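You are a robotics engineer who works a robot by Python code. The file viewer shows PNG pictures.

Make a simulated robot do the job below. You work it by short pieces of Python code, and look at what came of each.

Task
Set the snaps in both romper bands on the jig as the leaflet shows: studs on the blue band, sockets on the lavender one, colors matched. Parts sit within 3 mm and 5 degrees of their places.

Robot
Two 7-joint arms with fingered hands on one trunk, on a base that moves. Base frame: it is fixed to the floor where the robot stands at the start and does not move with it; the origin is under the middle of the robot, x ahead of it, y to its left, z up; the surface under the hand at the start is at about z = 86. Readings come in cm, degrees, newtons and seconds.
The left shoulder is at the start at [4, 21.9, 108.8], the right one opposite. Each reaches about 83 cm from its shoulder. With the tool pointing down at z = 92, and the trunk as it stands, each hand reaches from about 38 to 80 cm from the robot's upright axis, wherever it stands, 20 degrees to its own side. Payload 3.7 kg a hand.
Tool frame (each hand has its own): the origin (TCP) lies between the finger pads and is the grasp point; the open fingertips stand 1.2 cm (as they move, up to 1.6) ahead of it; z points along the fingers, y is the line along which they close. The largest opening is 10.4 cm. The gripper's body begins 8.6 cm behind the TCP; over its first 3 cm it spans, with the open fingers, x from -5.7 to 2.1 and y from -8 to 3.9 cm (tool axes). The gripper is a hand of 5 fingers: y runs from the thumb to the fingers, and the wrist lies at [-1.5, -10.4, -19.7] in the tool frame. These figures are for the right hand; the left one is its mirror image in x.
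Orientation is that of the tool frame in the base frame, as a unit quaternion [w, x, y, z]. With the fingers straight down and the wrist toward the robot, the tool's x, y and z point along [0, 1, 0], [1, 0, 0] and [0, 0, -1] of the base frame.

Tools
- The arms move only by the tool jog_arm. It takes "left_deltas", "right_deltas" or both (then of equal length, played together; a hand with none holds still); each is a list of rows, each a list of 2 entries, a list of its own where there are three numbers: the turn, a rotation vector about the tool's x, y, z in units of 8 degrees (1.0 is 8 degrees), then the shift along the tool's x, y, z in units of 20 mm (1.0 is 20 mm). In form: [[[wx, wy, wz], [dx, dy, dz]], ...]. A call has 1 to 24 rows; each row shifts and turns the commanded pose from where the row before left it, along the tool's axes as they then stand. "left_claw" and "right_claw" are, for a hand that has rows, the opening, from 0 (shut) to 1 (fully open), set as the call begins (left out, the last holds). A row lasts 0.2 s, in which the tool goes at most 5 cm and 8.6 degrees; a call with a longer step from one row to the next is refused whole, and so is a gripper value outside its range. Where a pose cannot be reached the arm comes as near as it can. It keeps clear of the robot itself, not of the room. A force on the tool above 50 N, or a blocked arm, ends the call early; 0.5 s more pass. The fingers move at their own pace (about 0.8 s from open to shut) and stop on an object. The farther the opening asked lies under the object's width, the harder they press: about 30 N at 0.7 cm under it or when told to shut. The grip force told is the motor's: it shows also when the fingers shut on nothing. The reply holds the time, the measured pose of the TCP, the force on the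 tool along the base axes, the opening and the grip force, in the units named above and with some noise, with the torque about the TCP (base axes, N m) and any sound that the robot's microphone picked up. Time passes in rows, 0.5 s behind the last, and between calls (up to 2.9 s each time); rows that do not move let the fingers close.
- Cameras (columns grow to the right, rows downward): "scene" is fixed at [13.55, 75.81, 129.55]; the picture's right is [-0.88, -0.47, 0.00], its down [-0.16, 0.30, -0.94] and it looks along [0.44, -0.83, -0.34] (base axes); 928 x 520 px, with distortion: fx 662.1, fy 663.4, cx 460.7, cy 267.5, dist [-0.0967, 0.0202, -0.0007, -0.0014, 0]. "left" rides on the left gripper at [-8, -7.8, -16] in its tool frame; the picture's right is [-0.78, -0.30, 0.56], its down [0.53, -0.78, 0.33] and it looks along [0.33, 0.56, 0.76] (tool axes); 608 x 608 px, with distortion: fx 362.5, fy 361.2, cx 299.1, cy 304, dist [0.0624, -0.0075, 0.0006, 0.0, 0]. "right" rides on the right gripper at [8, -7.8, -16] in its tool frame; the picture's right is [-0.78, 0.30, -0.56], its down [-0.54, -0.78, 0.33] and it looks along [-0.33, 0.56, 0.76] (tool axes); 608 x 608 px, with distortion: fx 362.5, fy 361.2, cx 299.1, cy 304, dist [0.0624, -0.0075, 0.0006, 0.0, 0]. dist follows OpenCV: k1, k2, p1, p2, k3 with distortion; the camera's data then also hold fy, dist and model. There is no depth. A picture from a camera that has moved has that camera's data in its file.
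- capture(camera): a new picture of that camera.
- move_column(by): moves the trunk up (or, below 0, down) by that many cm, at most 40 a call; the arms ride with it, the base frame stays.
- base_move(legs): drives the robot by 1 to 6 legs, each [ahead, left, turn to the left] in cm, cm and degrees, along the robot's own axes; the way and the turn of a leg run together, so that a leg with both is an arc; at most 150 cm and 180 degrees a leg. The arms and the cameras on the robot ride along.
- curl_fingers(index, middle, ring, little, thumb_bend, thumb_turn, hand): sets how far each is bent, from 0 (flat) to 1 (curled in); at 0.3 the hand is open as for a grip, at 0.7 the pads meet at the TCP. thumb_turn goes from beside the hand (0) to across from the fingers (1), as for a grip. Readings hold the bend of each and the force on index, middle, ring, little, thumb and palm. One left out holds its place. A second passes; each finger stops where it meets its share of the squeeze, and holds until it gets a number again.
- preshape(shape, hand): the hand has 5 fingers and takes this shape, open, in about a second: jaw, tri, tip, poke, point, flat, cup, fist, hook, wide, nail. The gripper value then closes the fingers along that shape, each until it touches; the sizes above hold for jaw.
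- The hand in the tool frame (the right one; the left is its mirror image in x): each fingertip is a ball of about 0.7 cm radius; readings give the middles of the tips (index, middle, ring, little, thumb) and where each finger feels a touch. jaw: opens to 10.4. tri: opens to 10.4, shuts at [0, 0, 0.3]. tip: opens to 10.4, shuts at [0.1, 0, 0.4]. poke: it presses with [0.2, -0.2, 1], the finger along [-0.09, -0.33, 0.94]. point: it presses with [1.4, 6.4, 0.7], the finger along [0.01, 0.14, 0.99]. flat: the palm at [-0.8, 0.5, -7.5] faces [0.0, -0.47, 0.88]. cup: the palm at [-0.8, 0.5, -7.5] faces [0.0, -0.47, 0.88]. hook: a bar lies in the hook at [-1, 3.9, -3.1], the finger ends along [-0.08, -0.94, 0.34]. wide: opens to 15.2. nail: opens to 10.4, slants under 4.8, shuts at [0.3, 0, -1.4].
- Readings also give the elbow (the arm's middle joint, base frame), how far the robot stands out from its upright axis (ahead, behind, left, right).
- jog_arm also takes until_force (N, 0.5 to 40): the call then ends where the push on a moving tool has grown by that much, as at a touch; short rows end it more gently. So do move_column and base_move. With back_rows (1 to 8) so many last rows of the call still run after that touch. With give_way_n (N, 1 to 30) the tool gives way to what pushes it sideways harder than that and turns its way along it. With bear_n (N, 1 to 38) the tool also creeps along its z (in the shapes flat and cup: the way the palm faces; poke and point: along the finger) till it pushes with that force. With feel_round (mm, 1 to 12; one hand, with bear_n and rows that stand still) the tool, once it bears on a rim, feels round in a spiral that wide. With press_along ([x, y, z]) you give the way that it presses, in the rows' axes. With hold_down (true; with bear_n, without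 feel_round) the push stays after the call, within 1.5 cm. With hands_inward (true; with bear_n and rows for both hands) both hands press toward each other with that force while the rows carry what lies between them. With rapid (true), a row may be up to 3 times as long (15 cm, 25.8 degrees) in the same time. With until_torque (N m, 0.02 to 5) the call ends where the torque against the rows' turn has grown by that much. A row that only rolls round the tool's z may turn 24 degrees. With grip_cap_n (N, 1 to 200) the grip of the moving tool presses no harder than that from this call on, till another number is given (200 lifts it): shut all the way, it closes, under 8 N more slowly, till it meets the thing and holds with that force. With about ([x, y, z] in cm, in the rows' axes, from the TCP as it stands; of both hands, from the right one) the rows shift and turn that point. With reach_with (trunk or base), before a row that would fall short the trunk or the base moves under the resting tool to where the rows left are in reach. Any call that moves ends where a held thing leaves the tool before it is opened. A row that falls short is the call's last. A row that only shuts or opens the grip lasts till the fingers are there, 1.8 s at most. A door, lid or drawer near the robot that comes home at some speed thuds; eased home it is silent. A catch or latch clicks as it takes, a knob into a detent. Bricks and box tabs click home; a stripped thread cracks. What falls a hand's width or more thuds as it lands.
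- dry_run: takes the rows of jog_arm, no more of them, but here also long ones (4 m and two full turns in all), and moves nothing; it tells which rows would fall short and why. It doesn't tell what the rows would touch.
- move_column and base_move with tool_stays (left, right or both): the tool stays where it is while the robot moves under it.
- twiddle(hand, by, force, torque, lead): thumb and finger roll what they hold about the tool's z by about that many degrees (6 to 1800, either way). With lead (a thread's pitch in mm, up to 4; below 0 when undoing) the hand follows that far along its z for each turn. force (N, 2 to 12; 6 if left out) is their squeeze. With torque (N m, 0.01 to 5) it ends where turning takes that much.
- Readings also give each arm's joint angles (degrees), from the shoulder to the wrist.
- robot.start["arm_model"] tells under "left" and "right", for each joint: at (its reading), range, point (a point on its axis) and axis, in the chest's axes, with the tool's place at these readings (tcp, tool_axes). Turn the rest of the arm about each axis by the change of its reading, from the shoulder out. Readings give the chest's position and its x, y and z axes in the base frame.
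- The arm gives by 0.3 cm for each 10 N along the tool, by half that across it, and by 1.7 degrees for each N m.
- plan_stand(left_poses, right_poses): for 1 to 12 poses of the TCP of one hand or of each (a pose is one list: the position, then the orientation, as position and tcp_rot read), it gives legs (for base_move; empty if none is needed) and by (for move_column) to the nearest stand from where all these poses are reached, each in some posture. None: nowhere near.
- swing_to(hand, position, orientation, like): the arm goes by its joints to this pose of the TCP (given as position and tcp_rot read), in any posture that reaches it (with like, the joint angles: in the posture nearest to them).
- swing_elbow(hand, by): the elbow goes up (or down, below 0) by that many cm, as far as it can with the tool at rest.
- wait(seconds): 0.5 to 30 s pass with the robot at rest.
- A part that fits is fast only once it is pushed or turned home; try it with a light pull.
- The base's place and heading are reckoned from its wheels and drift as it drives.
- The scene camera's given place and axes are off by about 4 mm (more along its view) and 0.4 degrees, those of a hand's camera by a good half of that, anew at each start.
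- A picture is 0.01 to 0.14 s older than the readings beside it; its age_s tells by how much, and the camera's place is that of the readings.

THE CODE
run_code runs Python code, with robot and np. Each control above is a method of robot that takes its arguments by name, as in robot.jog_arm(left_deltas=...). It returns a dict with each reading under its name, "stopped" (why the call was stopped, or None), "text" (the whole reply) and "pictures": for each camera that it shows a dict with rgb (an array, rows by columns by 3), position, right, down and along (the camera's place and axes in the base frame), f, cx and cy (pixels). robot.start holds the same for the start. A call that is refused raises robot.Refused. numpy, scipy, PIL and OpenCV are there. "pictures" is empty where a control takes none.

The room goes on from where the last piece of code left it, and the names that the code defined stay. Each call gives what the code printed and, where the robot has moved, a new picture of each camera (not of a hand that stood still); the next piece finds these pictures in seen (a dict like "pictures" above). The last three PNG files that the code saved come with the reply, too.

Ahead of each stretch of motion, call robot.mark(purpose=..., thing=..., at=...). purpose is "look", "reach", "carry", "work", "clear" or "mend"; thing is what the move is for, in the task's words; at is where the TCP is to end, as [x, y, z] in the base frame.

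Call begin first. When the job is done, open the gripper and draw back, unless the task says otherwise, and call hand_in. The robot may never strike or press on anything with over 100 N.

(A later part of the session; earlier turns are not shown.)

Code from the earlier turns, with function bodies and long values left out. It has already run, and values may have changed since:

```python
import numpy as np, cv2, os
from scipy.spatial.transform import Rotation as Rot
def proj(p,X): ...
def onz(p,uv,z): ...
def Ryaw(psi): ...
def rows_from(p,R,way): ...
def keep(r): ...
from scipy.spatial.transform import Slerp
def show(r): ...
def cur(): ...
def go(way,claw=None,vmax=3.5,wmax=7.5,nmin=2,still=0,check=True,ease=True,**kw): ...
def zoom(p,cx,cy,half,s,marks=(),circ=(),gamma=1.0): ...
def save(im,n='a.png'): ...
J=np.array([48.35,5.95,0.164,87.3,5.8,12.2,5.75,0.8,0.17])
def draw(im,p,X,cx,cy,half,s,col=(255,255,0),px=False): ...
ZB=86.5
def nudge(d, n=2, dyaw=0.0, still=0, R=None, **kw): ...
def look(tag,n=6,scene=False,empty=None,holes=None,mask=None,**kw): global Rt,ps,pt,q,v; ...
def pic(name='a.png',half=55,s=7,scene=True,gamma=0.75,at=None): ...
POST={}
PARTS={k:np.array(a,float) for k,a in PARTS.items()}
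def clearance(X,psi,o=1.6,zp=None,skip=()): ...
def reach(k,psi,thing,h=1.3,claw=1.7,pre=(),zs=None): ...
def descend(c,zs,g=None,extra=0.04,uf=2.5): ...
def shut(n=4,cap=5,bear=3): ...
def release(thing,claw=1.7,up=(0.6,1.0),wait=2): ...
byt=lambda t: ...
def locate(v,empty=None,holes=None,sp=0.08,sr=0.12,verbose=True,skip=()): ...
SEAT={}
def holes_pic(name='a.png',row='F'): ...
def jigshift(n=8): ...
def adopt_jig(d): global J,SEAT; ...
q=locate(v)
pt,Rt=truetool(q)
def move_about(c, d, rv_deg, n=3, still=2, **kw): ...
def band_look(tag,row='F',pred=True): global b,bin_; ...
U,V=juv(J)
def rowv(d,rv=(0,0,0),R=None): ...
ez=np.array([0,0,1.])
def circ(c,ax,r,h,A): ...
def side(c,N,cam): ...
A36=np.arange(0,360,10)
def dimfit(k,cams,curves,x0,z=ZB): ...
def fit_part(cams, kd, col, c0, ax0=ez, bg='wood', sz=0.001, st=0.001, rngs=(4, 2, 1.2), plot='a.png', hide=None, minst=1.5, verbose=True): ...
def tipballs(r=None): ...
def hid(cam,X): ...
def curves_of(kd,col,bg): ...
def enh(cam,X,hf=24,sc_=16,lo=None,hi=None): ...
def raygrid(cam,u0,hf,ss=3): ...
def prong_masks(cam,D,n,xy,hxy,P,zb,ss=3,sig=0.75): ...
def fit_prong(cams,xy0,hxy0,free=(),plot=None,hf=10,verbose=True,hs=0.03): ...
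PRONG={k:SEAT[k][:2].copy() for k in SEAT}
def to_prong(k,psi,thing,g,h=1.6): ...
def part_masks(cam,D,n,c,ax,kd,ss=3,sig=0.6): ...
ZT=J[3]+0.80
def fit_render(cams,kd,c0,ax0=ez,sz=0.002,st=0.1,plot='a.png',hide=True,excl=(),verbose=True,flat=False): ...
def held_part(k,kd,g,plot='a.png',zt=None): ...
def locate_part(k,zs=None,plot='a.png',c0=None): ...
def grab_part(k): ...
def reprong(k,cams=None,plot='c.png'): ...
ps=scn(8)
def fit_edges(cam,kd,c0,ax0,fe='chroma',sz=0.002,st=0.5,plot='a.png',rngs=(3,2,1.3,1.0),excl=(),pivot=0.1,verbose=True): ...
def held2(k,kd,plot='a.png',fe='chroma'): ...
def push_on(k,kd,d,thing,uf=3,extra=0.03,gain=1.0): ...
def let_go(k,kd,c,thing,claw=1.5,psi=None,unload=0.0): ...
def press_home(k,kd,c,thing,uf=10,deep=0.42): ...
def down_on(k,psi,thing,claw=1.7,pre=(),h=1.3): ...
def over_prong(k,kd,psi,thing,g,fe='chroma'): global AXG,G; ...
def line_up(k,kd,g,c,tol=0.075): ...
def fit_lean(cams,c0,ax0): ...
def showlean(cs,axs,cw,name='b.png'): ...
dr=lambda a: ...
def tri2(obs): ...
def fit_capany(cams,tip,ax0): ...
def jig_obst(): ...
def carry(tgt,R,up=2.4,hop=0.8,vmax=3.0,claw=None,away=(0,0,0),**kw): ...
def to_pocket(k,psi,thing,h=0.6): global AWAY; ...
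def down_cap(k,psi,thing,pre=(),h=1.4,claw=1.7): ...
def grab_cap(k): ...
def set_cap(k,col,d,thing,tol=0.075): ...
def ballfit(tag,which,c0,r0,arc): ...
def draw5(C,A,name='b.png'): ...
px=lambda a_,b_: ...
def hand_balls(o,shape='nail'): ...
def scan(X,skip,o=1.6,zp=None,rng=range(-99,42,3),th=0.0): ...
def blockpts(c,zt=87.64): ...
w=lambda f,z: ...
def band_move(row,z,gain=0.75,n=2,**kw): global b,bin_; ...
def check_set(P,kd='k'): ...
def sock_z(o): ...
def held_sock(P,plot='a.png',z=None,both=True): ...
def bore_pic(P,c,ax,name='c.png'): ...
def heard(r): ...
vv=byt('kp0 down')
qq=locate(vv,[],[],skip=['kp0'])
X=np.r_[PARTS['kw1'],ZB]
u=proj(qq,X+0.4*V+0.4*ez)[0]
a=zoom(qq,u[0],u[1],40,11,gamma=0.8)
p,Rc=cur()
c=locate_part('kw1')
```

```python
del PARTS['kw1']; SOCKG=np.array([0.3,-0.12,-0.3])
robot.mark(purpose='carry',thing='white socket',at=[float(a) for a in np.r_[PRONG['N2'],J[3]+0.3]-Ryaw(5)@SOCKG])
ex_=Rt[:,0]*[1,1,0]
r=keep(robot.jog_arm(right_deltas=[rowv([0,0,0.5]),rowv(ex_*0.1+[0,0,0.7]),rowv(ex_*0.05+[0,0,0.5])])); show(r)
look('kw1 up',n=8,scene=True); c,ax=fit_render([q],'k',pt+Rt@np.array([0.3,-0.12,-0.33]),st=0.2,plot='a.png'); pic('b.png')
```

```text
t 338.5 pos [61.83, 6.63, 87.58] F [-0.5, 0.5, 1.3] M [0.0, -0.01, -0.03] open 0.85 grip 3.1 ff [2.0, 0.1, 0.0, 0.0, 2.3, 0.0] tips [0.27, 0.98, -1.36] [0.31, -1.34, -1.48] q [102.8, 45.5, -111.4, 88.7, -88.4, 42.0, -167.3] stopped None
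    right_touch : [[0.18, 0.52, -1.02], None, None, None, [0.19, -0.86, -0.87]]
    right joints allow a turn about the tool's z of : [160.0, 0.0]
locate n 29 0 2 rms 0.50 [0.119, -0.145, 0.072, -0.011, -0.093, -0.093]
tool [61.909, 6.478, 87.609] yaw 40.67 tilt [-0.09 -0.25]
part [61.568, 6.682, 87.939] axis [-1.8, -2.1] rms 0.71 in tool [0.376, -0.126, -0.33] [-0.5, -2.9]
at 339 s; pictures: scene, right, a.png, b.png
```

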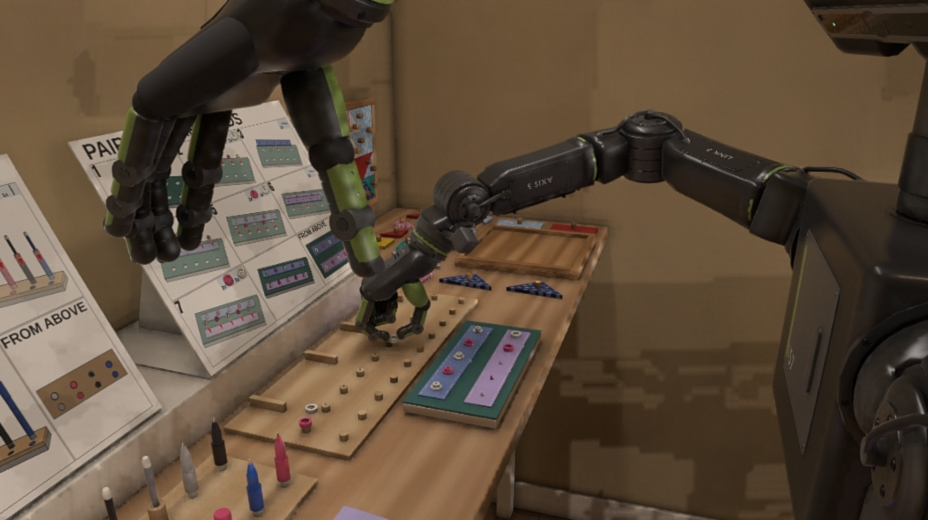

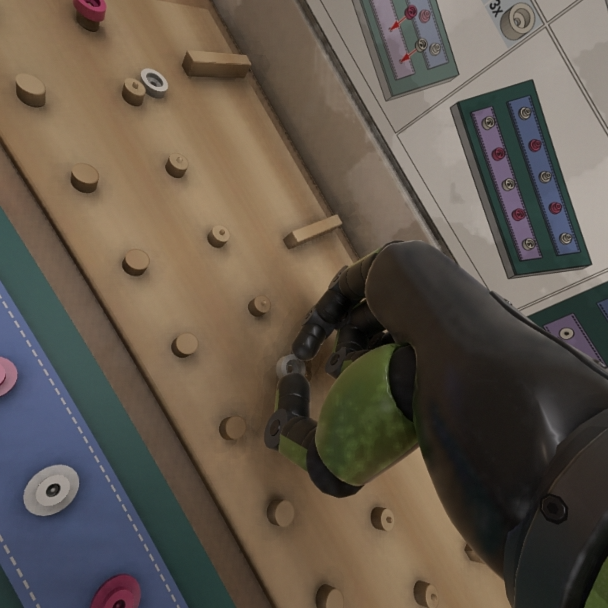

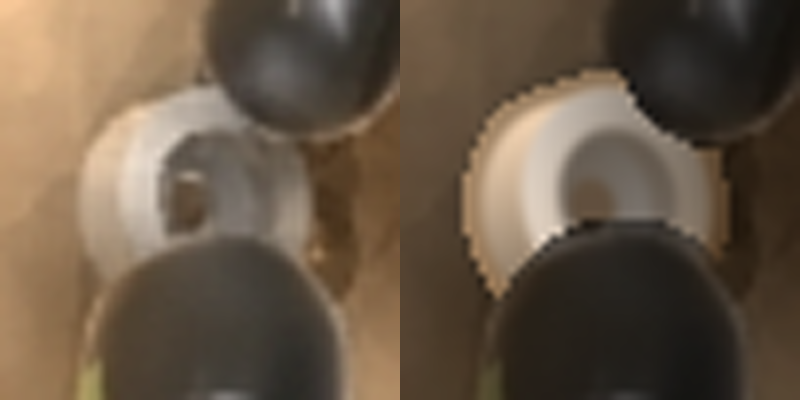

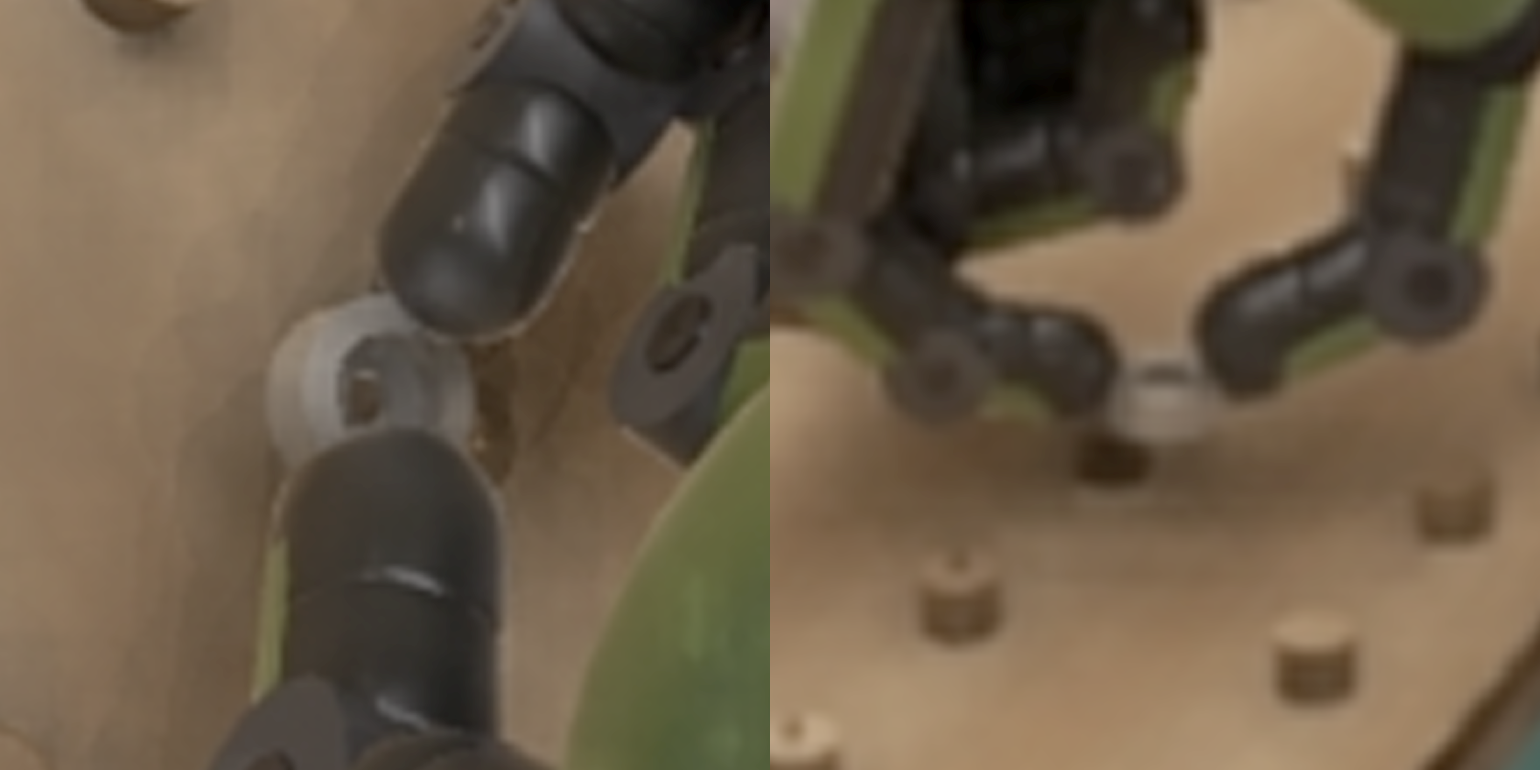

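```python
SOCKG=np.array([0.33,-0.1,-0.25]); R=Ryaw(8); tgt=np.r_[PRONG['N2'],ZT+1.85]-R@SOCKG
p,Rc=cur(); e=(tgt-p)*[1,1,0]; e/=np.linalg.norm(e); sl=Slerp([0,1],Rot.from_matrix([Rc,R]))
r=go([(p+e*0.8+[0,0,1.3],sl(0.04).as_matrix()),(p+e*3+[0,0,2.3],sl(0.17).as_matrix()),(tgt,R)],vmax=3.0)
look('N2 above',n=10,scene=True)
PRONG['N2']=reprong('N2'); print(PRONG['N2']-SEAT['N2'][:2])
c,ax,d=held_sock('N2')
c2,ax2=fit_render([q,ps],'k',c,ax0=ax,sz=0.3,st=0.2,plot='b.png')
```

```text
t 340.4 pos [45.97, 5.18, 89.96] F [0.5, 0.9, -0.1] M [0.01, 0.0, -0.02] open 0.83 grip 3.4 ff [2.0, 0.1, 0.0, 0.0, 2.1, 0.0] tips [0.27, 0.98, -1.36] [0.31, -1.34, -1.48] q [114.0, 55.0, -114.4, 133.4, -121.2, 71.1, -93.9] stopped None
    right_touch : [[0.36, 0.49, -1.02], None, None, None, [0.19, -0.78, -0.81]]
    right joints allow a turn about the tool's z of : [300.0, -50.0]
locate n 53 0 1 rms 0.68 [0.04, -0.044, -0.056, 0.014, 0.001, -0.034]
tool [45.965, 5.131, 89.906] yaw 8.04 tilt [0.15 0.35]
prong [45.701, 5.496] hole [45.712, 5.46] rel [-0.011, 0.036] {} rms 0.56
   prong - pocket [ 0.01 -0.01]
[-0.01 -0.04]
part [45.826, 5.459, 90.117] axis [-1.9, -1.3] rms 0.74 in tool [0.345, -0.09, -0.209] [-0.7, -1.9]
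  to tip [-0.13  0.04 -1.98]
part [45.738, 5.516, 90.28] axis [-1.9, -0.9] rms 0.87 in tool [0.415, -0.17, -0.372] [-0.3, -1.8]
at 340 s; pictures: scene, right, a.png, d.png, b.png
```

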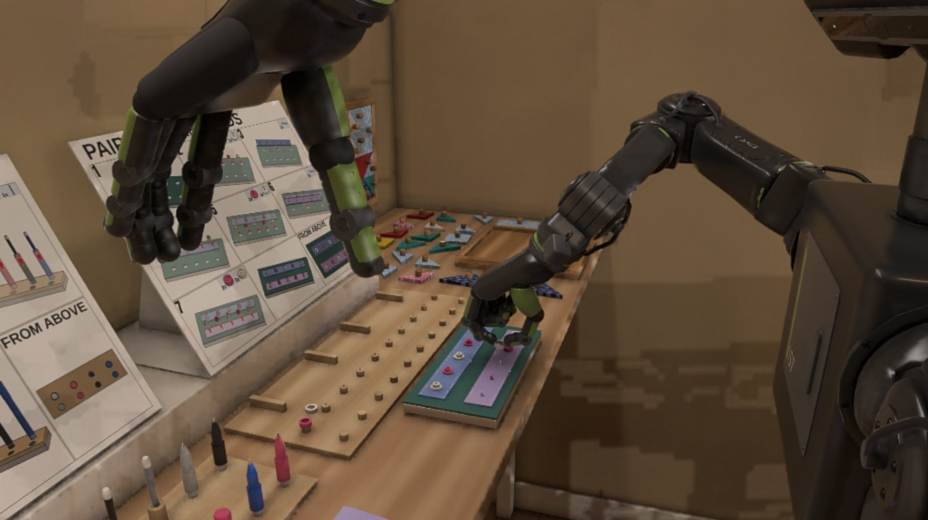

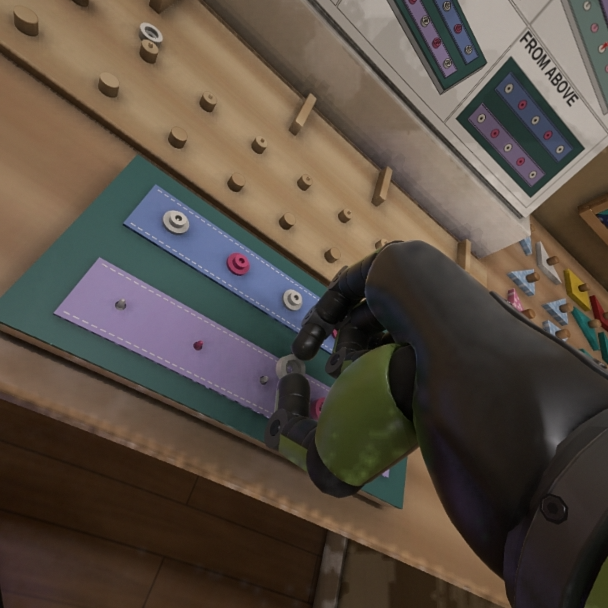

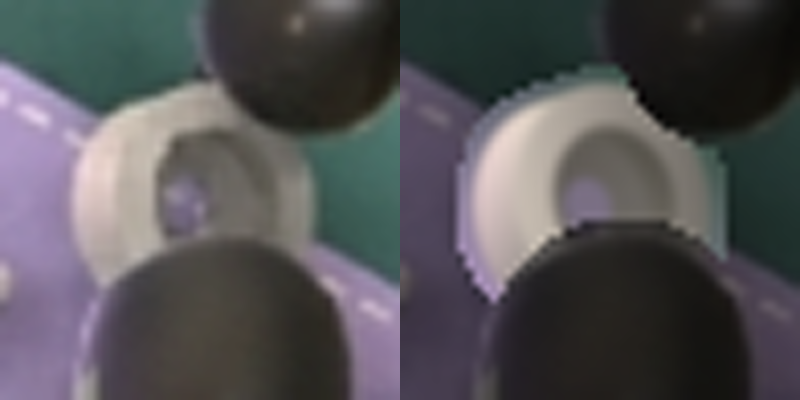

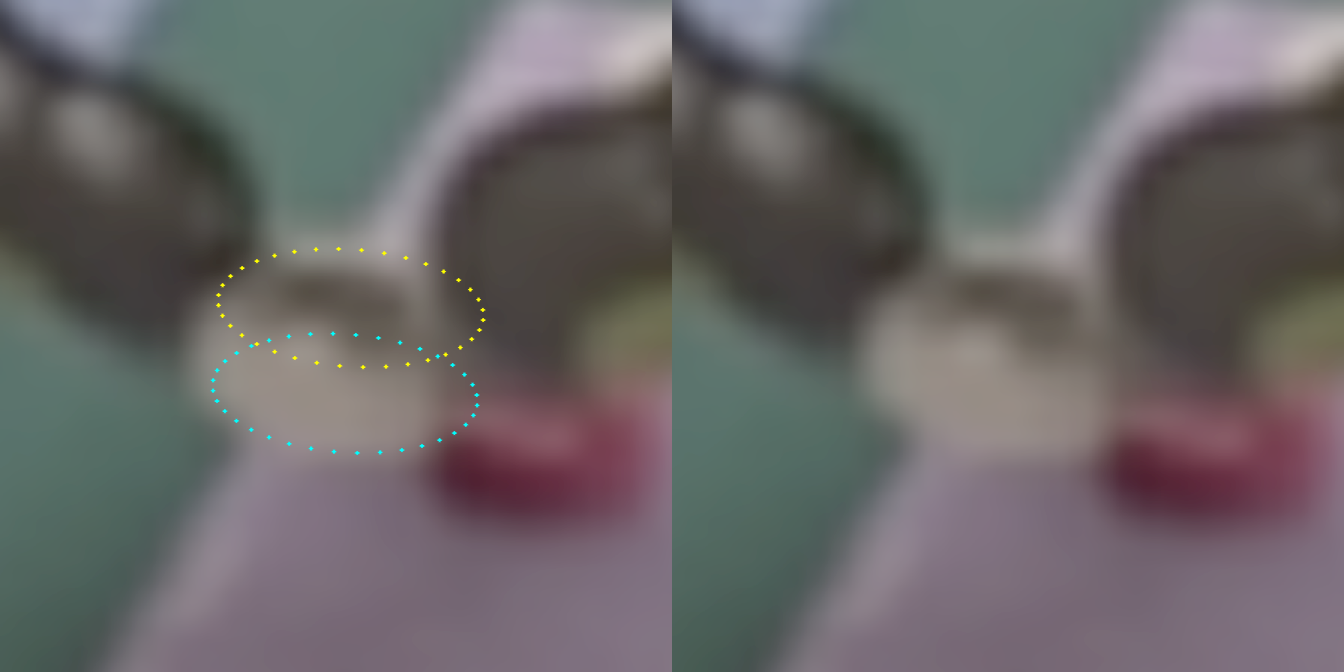

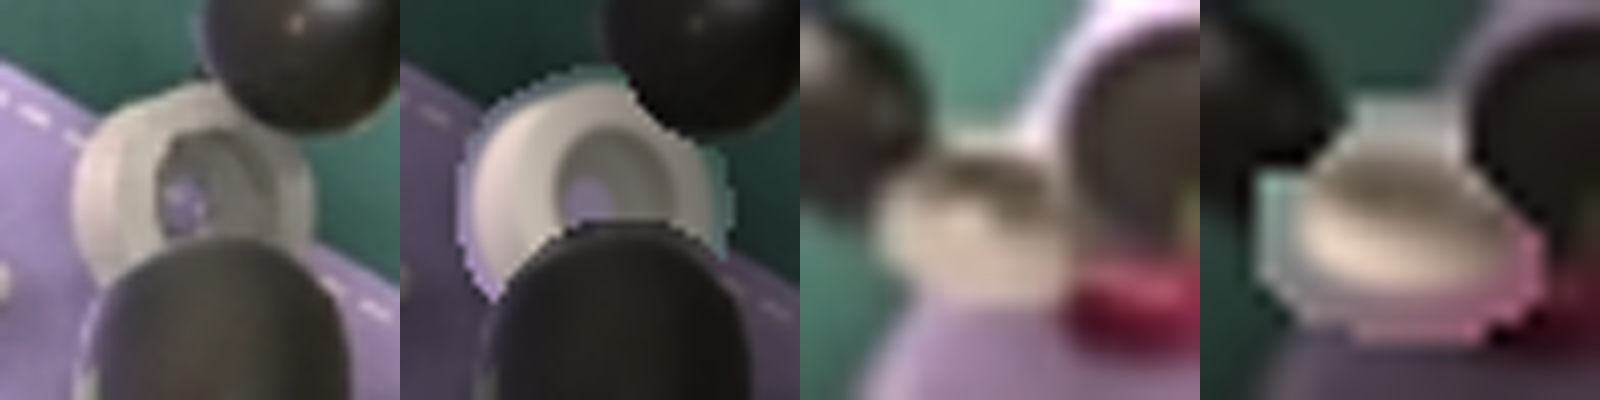

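```python
def to_low(P,z=-0.23):
    c,ax,d=held_sock(P,z=z,both=False)
    r=nudge(np.r_[PRONG[P]-c[:2],ZT+0.25-c[2]],n=3,until_force=3)
    look(P+' low',n=10,scene=True); c,ax,d=held_sock(P,z=z); bore_pic(P,c,ax); return c,ax,d
c,ax,d=to_low('N2')
```

```text
part [45.818, 5.463, 90.137] axis [-2.1, -1.2] rms 0.74 in tool [0.351, -0.098, -0.229] [-0.5, -2.1]
  to tip [-0.12  0.03 -2.  ]
t 341.6 pos [45.92, 5.08, 88.1] F [-0.1, 0.0, -0.4] M [0.01, -0.04, 0.0] open 0.75 grip 2.7 ff [2.5, 0.0, 0.0, 0.0, 2.9, 0.0] tips [0.27, 0.98, -1.36] [0.31, -1.47, -1.47] q [111.2, 55.0, -115.6, 133.6, -125.1, 70.3, -92.2] stopped None
    right_touch : [[0.21, 0.53, -0.85], None, None, None, [0.19, -0.8, -0.77]]
    right joints allow a turn about the tool's z of : [300.0, -50.0]
locate n 48 0 0 rms 0.79 [-0.027, -0.12, 0.069, -0.06, -0.044, -0.004]
tool [45.886, 5.056, 88.042] yaw 7.99 tilt [0.17 0.28]
part [45.711, 5.394, 88.273] axis [-2.8, -1.3] rms 0.74 in tool [0.36, -0.126, -0.229] [-0.6, -2.8]
  to tip [-0.01  0.1  -0.13]
at 342 s; pictures: scene, right, a.png, d.png, c.png
```

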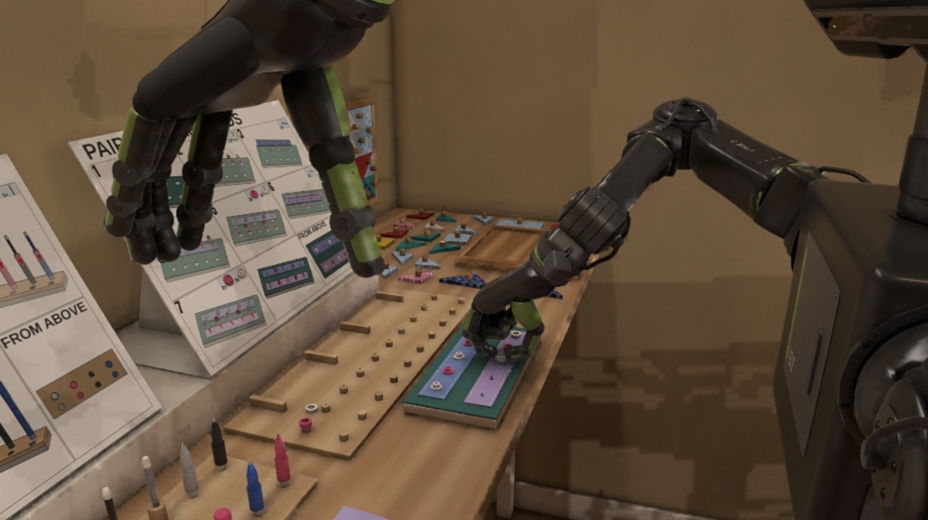

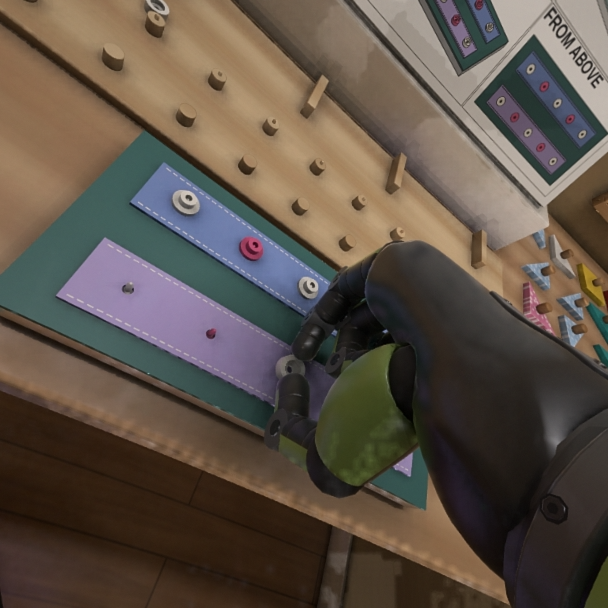

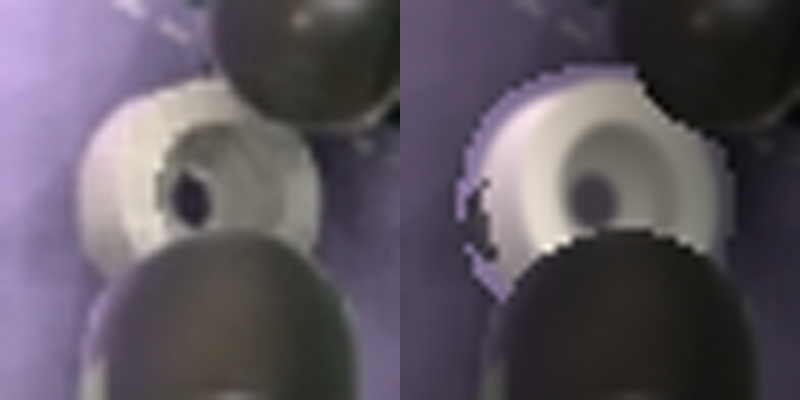

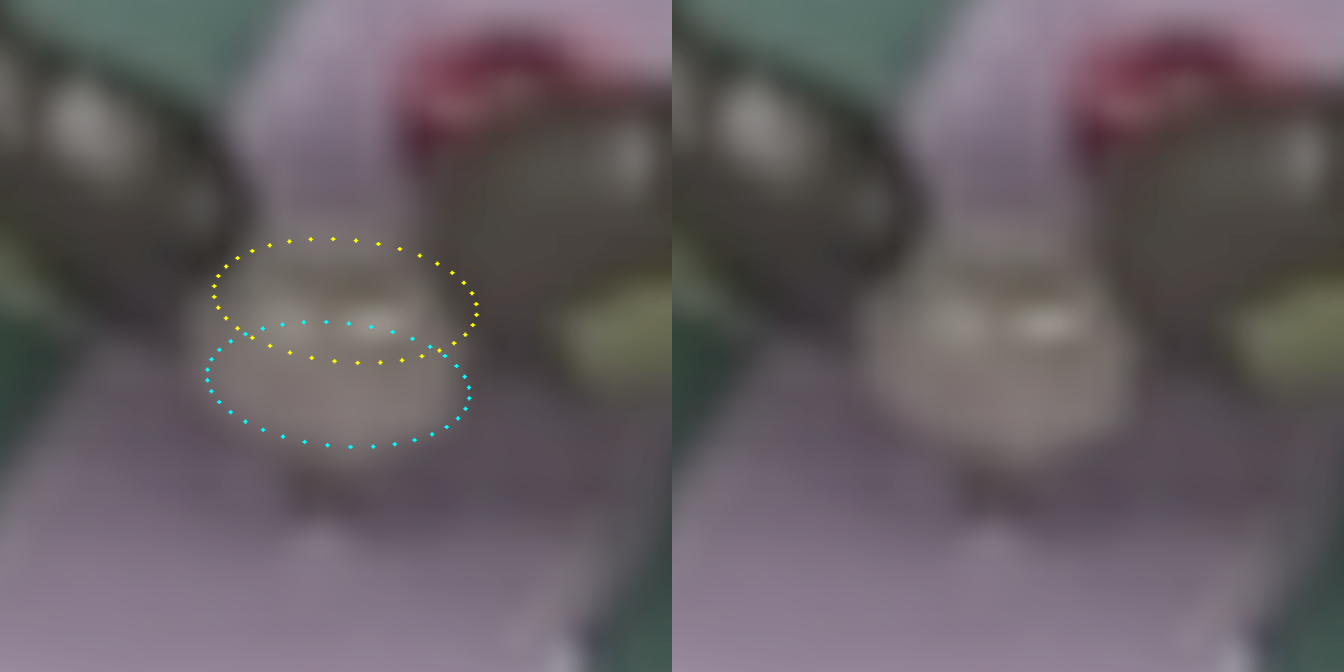

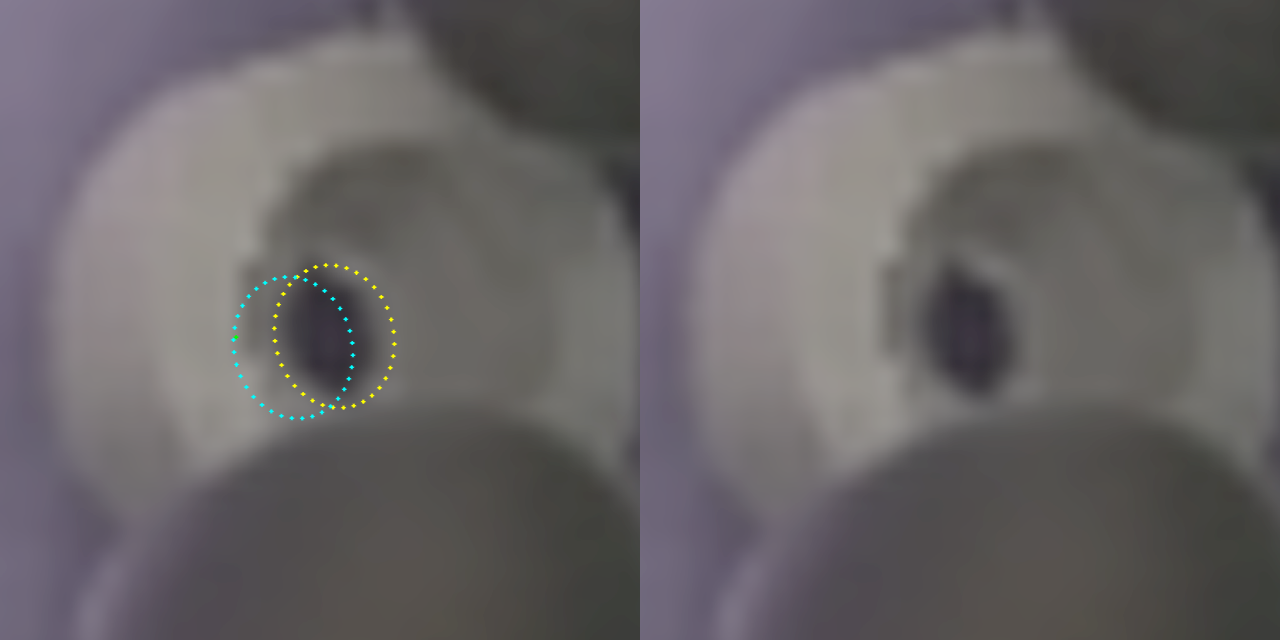

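```python
def snap_on(P,dxy,dz,thing,uf=4.5):
    robot.mark(purpose='work',thing=thing,at=[float(a) for a in pt+np.r_[dxy,dz-0.5]])
    tot=dz-0.7; z1=min(0,dz+0.08); rest=tot-z1
    r=keep(robot.jog_arm(right_deltas=[rowv(np.r_[dxy,z1])]+[rowv([0,0,rest*a]) for a in (0.3,0.3,0.25,0.15)],until_force=uf)); show(r)
    if any('snap' in h for h in heard(r)):
        r=release(thing,claw=1.9,up=(0.6,0.8),wait=1); check_set(P); return True
    look(P+' down',n=10,scene=True); c,ax,d=held_sock(P,z=-0.18); bore_pic(P,c,ax); return False
ok=snap_on('N2',np.array([-0.02,0.10]),d[2],'white socket'); print(ok)
```

```text
t 342.8 pos [45.84, 5.2, 87.54] F [0.7, -0.7, 2.5] M [-0.02, 0.01, 0.0] open 0.76 grip 3.5 ff [3.5, 0.1, 0.0, 0.0, 3.8, 0.1] tips [0.27, 0.98, -1.36] [0.25, -1.24, -1.54] q [111.0, 54.3, -117.2, 133.4, -126.8, 69.5, -90.7] stopped None
    right_touch : [[0.27, 0.54, -0.86], None, None, None, [0.23, -0.76, -0.88]]
    right joints allow a turn about the tool's z of : [300.0, -50.0]
locate n 46 0 0 rms 0.38 [-0.087, -0.025, -0.024, -0.007, 0.046, -0.011]
tool [45.893, 5.151, 87.404] yaw 7.99 tilt [0.19 0.34]
part [45.809, 5.418, 87.585] axis [-0.9, 1.1] rms 0.67 in tool [0.277, -0.045, -0.179] [1.5, -0.5]
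  to tip [-0.11  0.08  0.56]
False
at 343 s; pictures: scene, right, a.png, d.png, c.png
```

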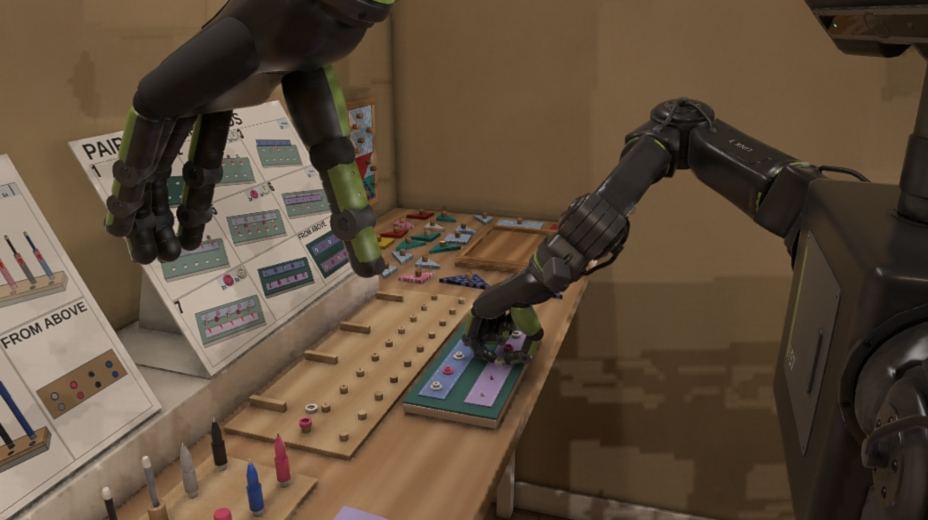

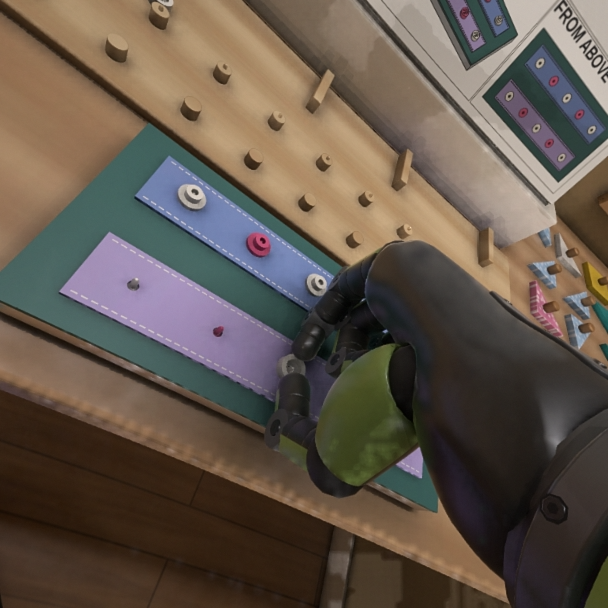

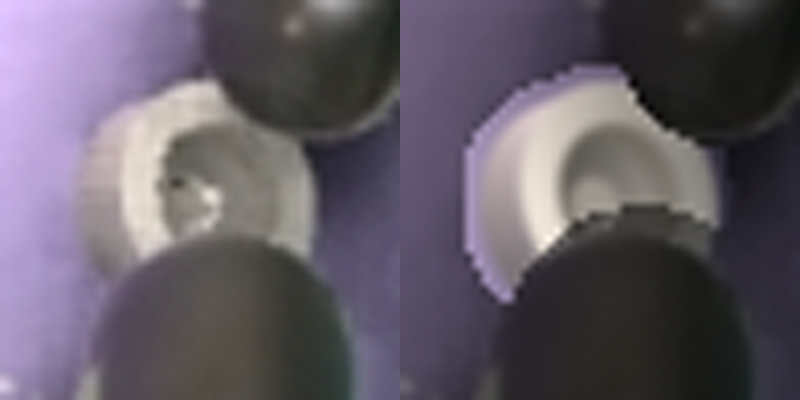

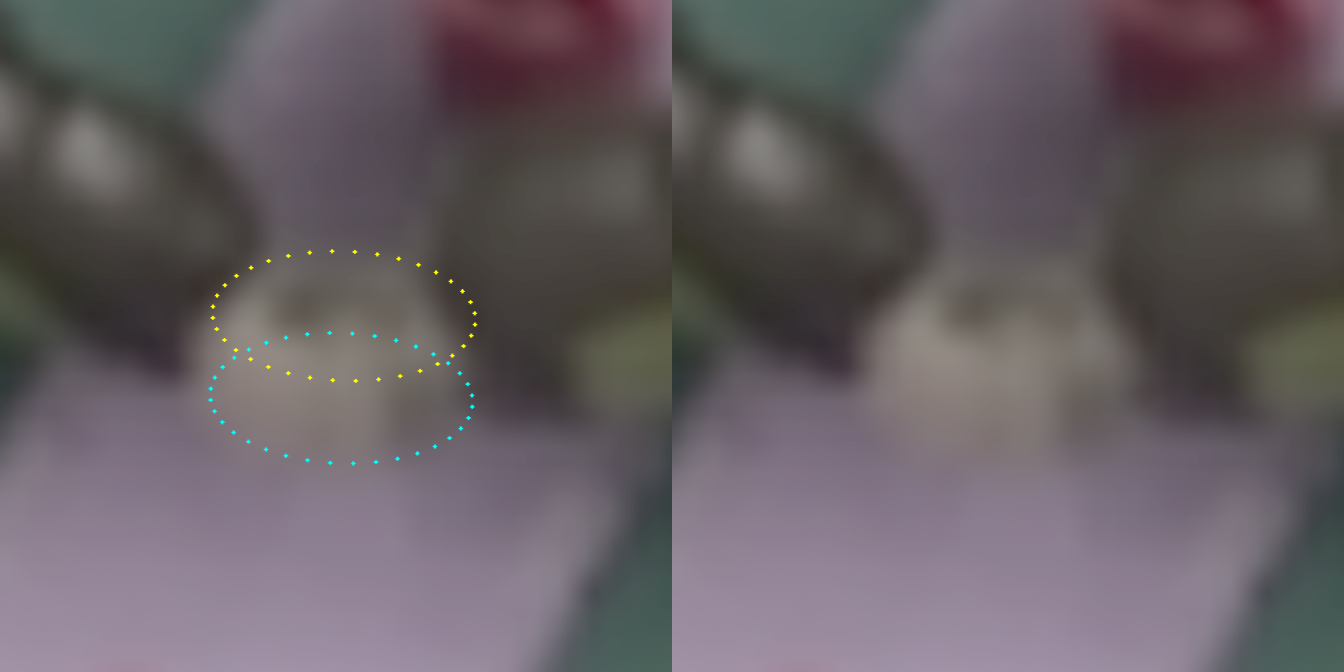

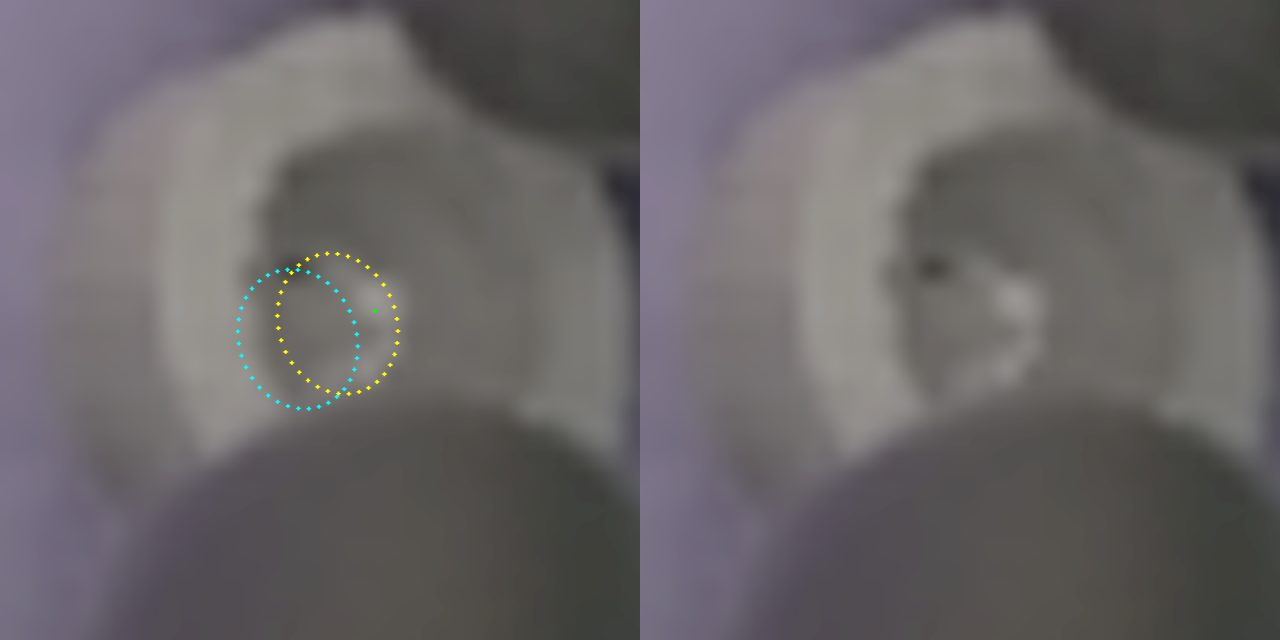

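```python
r=keep(robot.jog_arm(right_deltas=[rowv([0,0,-0.12]),rowv([0,0,-0.1])],until_force=5)); show(r)
if any('snap' in h for h in heard(r)):
    r=release('white socket',claw=1.9,up=(0.7,0.8),wait=1); check_set('N2')
else:
    look('N2 down2',n=10,scene=True); c,ax,d=held_sock('N2',z=-0.25); bore_pic('N2',c,ax)
```

```text
t 344.1 pos [45.82, 5.24, 87.53] F [-1.2, -0.5, 1.4] M [0.0, -0.01, 0.01] open 0.74 grip 3.3 ff [2.9, 0.0, 0.0, 0.1, 4.8, 0.0] tips [0.27, 0.98, -1.36] [0.2, -1.31, -1.57] q [110.8, 54.2, -117.1, 133.4, -126.8, 69.5, -90.7] stopped stopped in row 2 (right hand): the force on the tool changed by as much as was asked; the commanded pose now lies on the row's line, as far along as the tool got
    right_touch : [[0.28, 0.5, -1.03], None, None, None, [0.15, -0.79, -0.92]]
    right joints allow a turn about the tool's z of : [300.0, -50.0]
    heard : snap
    stopped in row 2 (right hand) : the force on the tool changed by as much as was asked; the commanded pose now lies on the row's line, as far along as the tool got
t 345.7 pos [45.96, 5.1, 88.8] F [-0.2, -0.1, 0.1] M [0.0, 0.0, 0.02] open 1.89 grip 0.1 ff [0.1, 0.0, 0.0, 0.0, 0.0, 0.1] tips [0.24, 1.73, -1.29] [0.2, -1.81, -1.53] q [112.7, 54.7, -115.9, 133.5, -123.9, 70.3, -92.3] stopped None
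    right joints allow a turn about the tool's z of : [300.0, -50.0]
locate n 52 0 1 rms 0.46 [0.056, -0.118, -0.057, 0.044, -0.05, -0.073]
tool [45.892, 5.14, 88.729] yaw 8.0 tilt [0.28 0.31]
part [45.698, 5.509, 87.604] axis [0.8, 1.4] rms 0.53 in tool [0.387, -0.148, 1.127] [1.5, 1.3]
from pocket [0.01 0.   0.26] over band 0.012
at 346 s; pictures: scene, right, a.png, b.png
```

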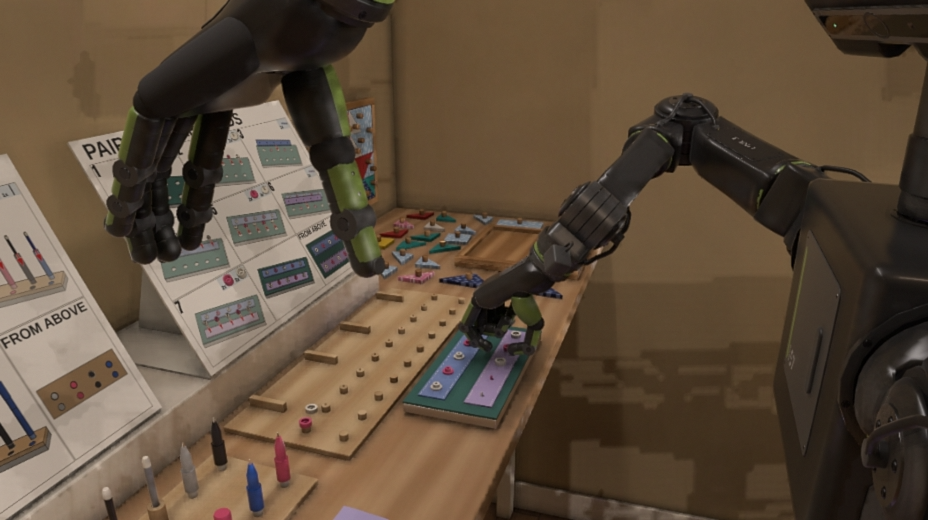

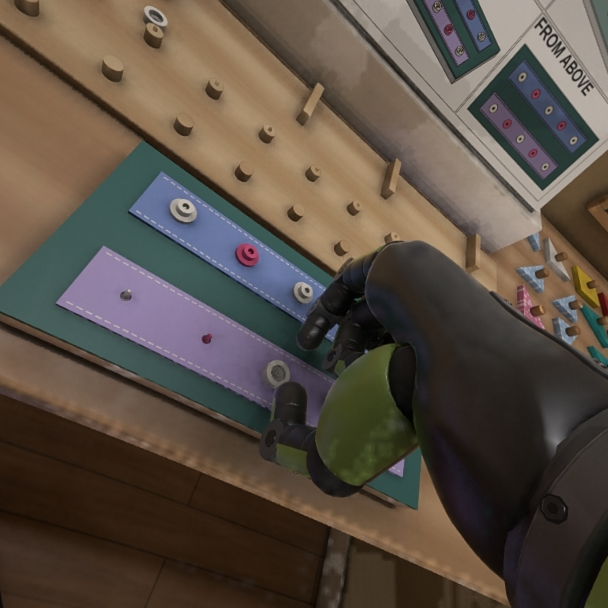

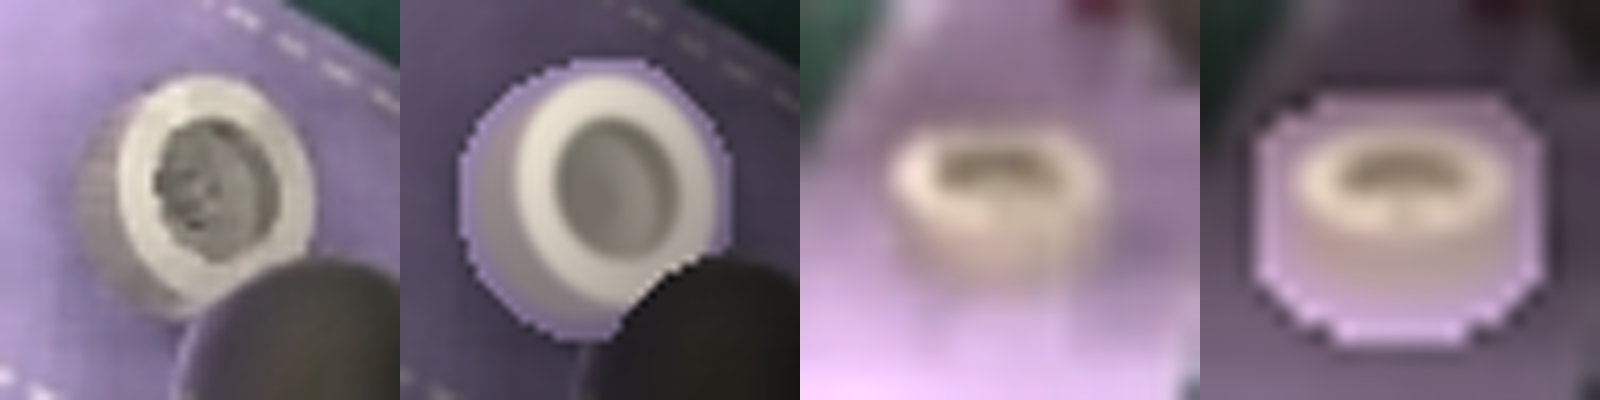

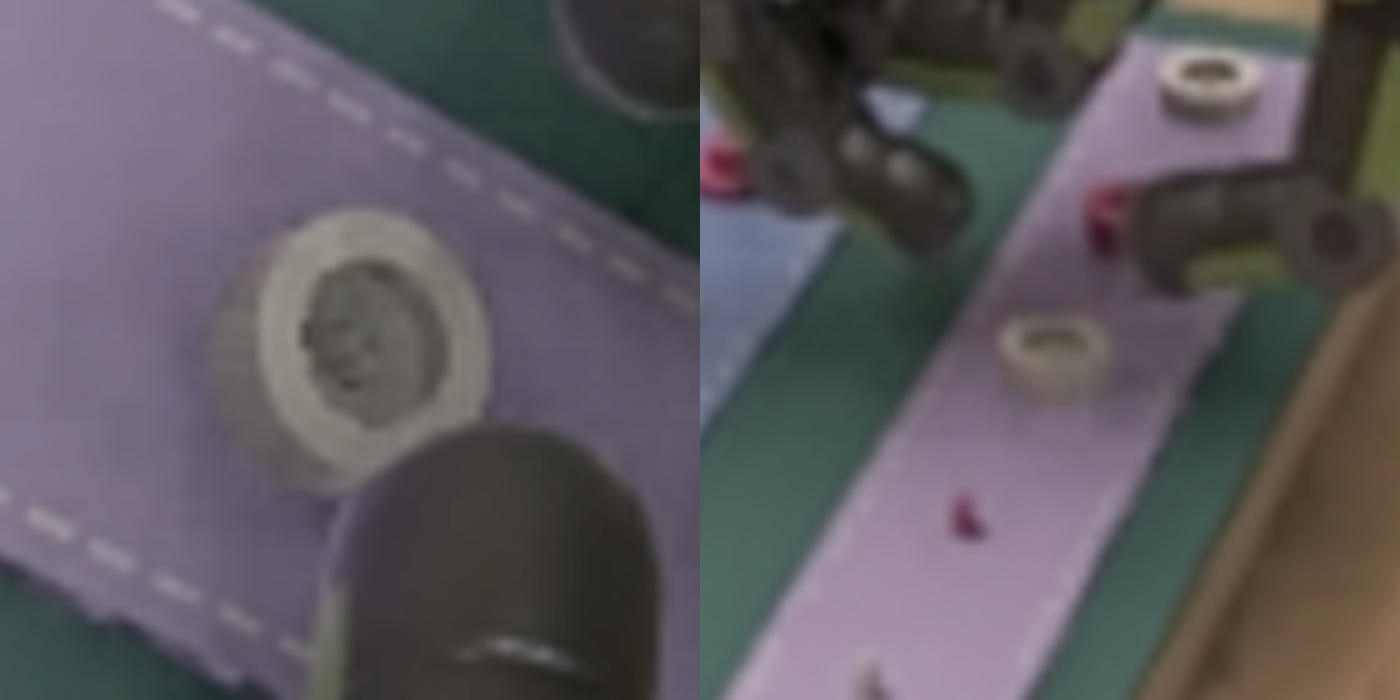

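```python
for nm,base,top in (('pink',(283,484),(278,433)),('blue',(256,512),(251,463)),('black',(221,468),(215,419))):
    B_=onz(ps,np.array([base]),88.0)[0]; zs=np.arange(88,105,0.1); uu=proj(ps,np.c_[np.tile(B_[:2],(len(zs),1)),zs]); print(nm,np.round(B_,1),'top',zs[np.argmin(np.abs(uu[:,1]-top[1]))])
p,Rc=cur(); X=np.r_[PARTS['kp1'],ZB+0.8]
for psi in (-25,-10,0,8):
    R=Ryaw(psi); tp=X-R@np.array([0.2,-0.08,-0.46])
    t=robot.dry_run(right_deltas=rows_from(p,Rc,[(p+[0,0,0.5],Rc),(tp+[0,0,2.5],R),(tp,R)]))['text']
    print(psi,'cam',np.round(tp+R@[8,-7.8,-16],1),'thumb',np.round(tp+R@[0,-8,-9],1),clearance(X,psi,1.9,ZB+0.65,['kp1']),t[:60].replace('\n',' '))
vv=byt('kw1 up'); qq=locate(vv,[],[],skip=['kw1']); u=proj(qq,X+0.25*ez)[0]; print(u)
u2=proj(ps,X+0.25*ez)[0]; a=zoom(ps,u2[0],u2[1],25,16,gamma=0.7); a2=a.copy(); draw(a,ps,circ(X,ez,0.718,0.512,A36)[0],u2[0],u2[1],25,16); draw(a,ps,circ(X,ez,0.718,0,A36)[0],u2[0],u2[1],25,16,(0,255,255)); save(np.hstack([a,a2]),'a.png')
```

```text
pink [53.6 38.3 88. ] top 93.79999999999967
blue [53.  42.5 88. ] top 93.3999999999997
black [60.8 39.4 88. ] top 93.79999999999967
-25 cam [ 55.6  38.6 102.8] thumb [52.  31.5 95.8] (np.float64(0.5395685475679914), 'f0') every row is in reach right fingertips at the last pose, as 
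-10 cam [ 53.   37.3 102.8] thumb [51.5 29.5 95.8] (np.float64(0.5255821498004418), 'f0') every row is in reach right fingertips at the last pose, as 
0 cam [ 51.6  36.1 102.8] thumb [51.4 28.1 95.8] (np.float64(0.41350982487747445), 'n0') every row is in reach right fingertips at the last pose, as 
8 cam [ 50.6  35.  102.8] thumb [51.5 27.  95.8] (np.float64(0.3068663553919786), 'n0') every row is in reach right fingertips at the last pose, as 
locate n 29 0 2 rms 0.41 [-0.027, -0.023, 0.018, 0.037, 0.04, -0.09]
[89.2   2.88]
at 346 s; pictures: scene, a.png
```

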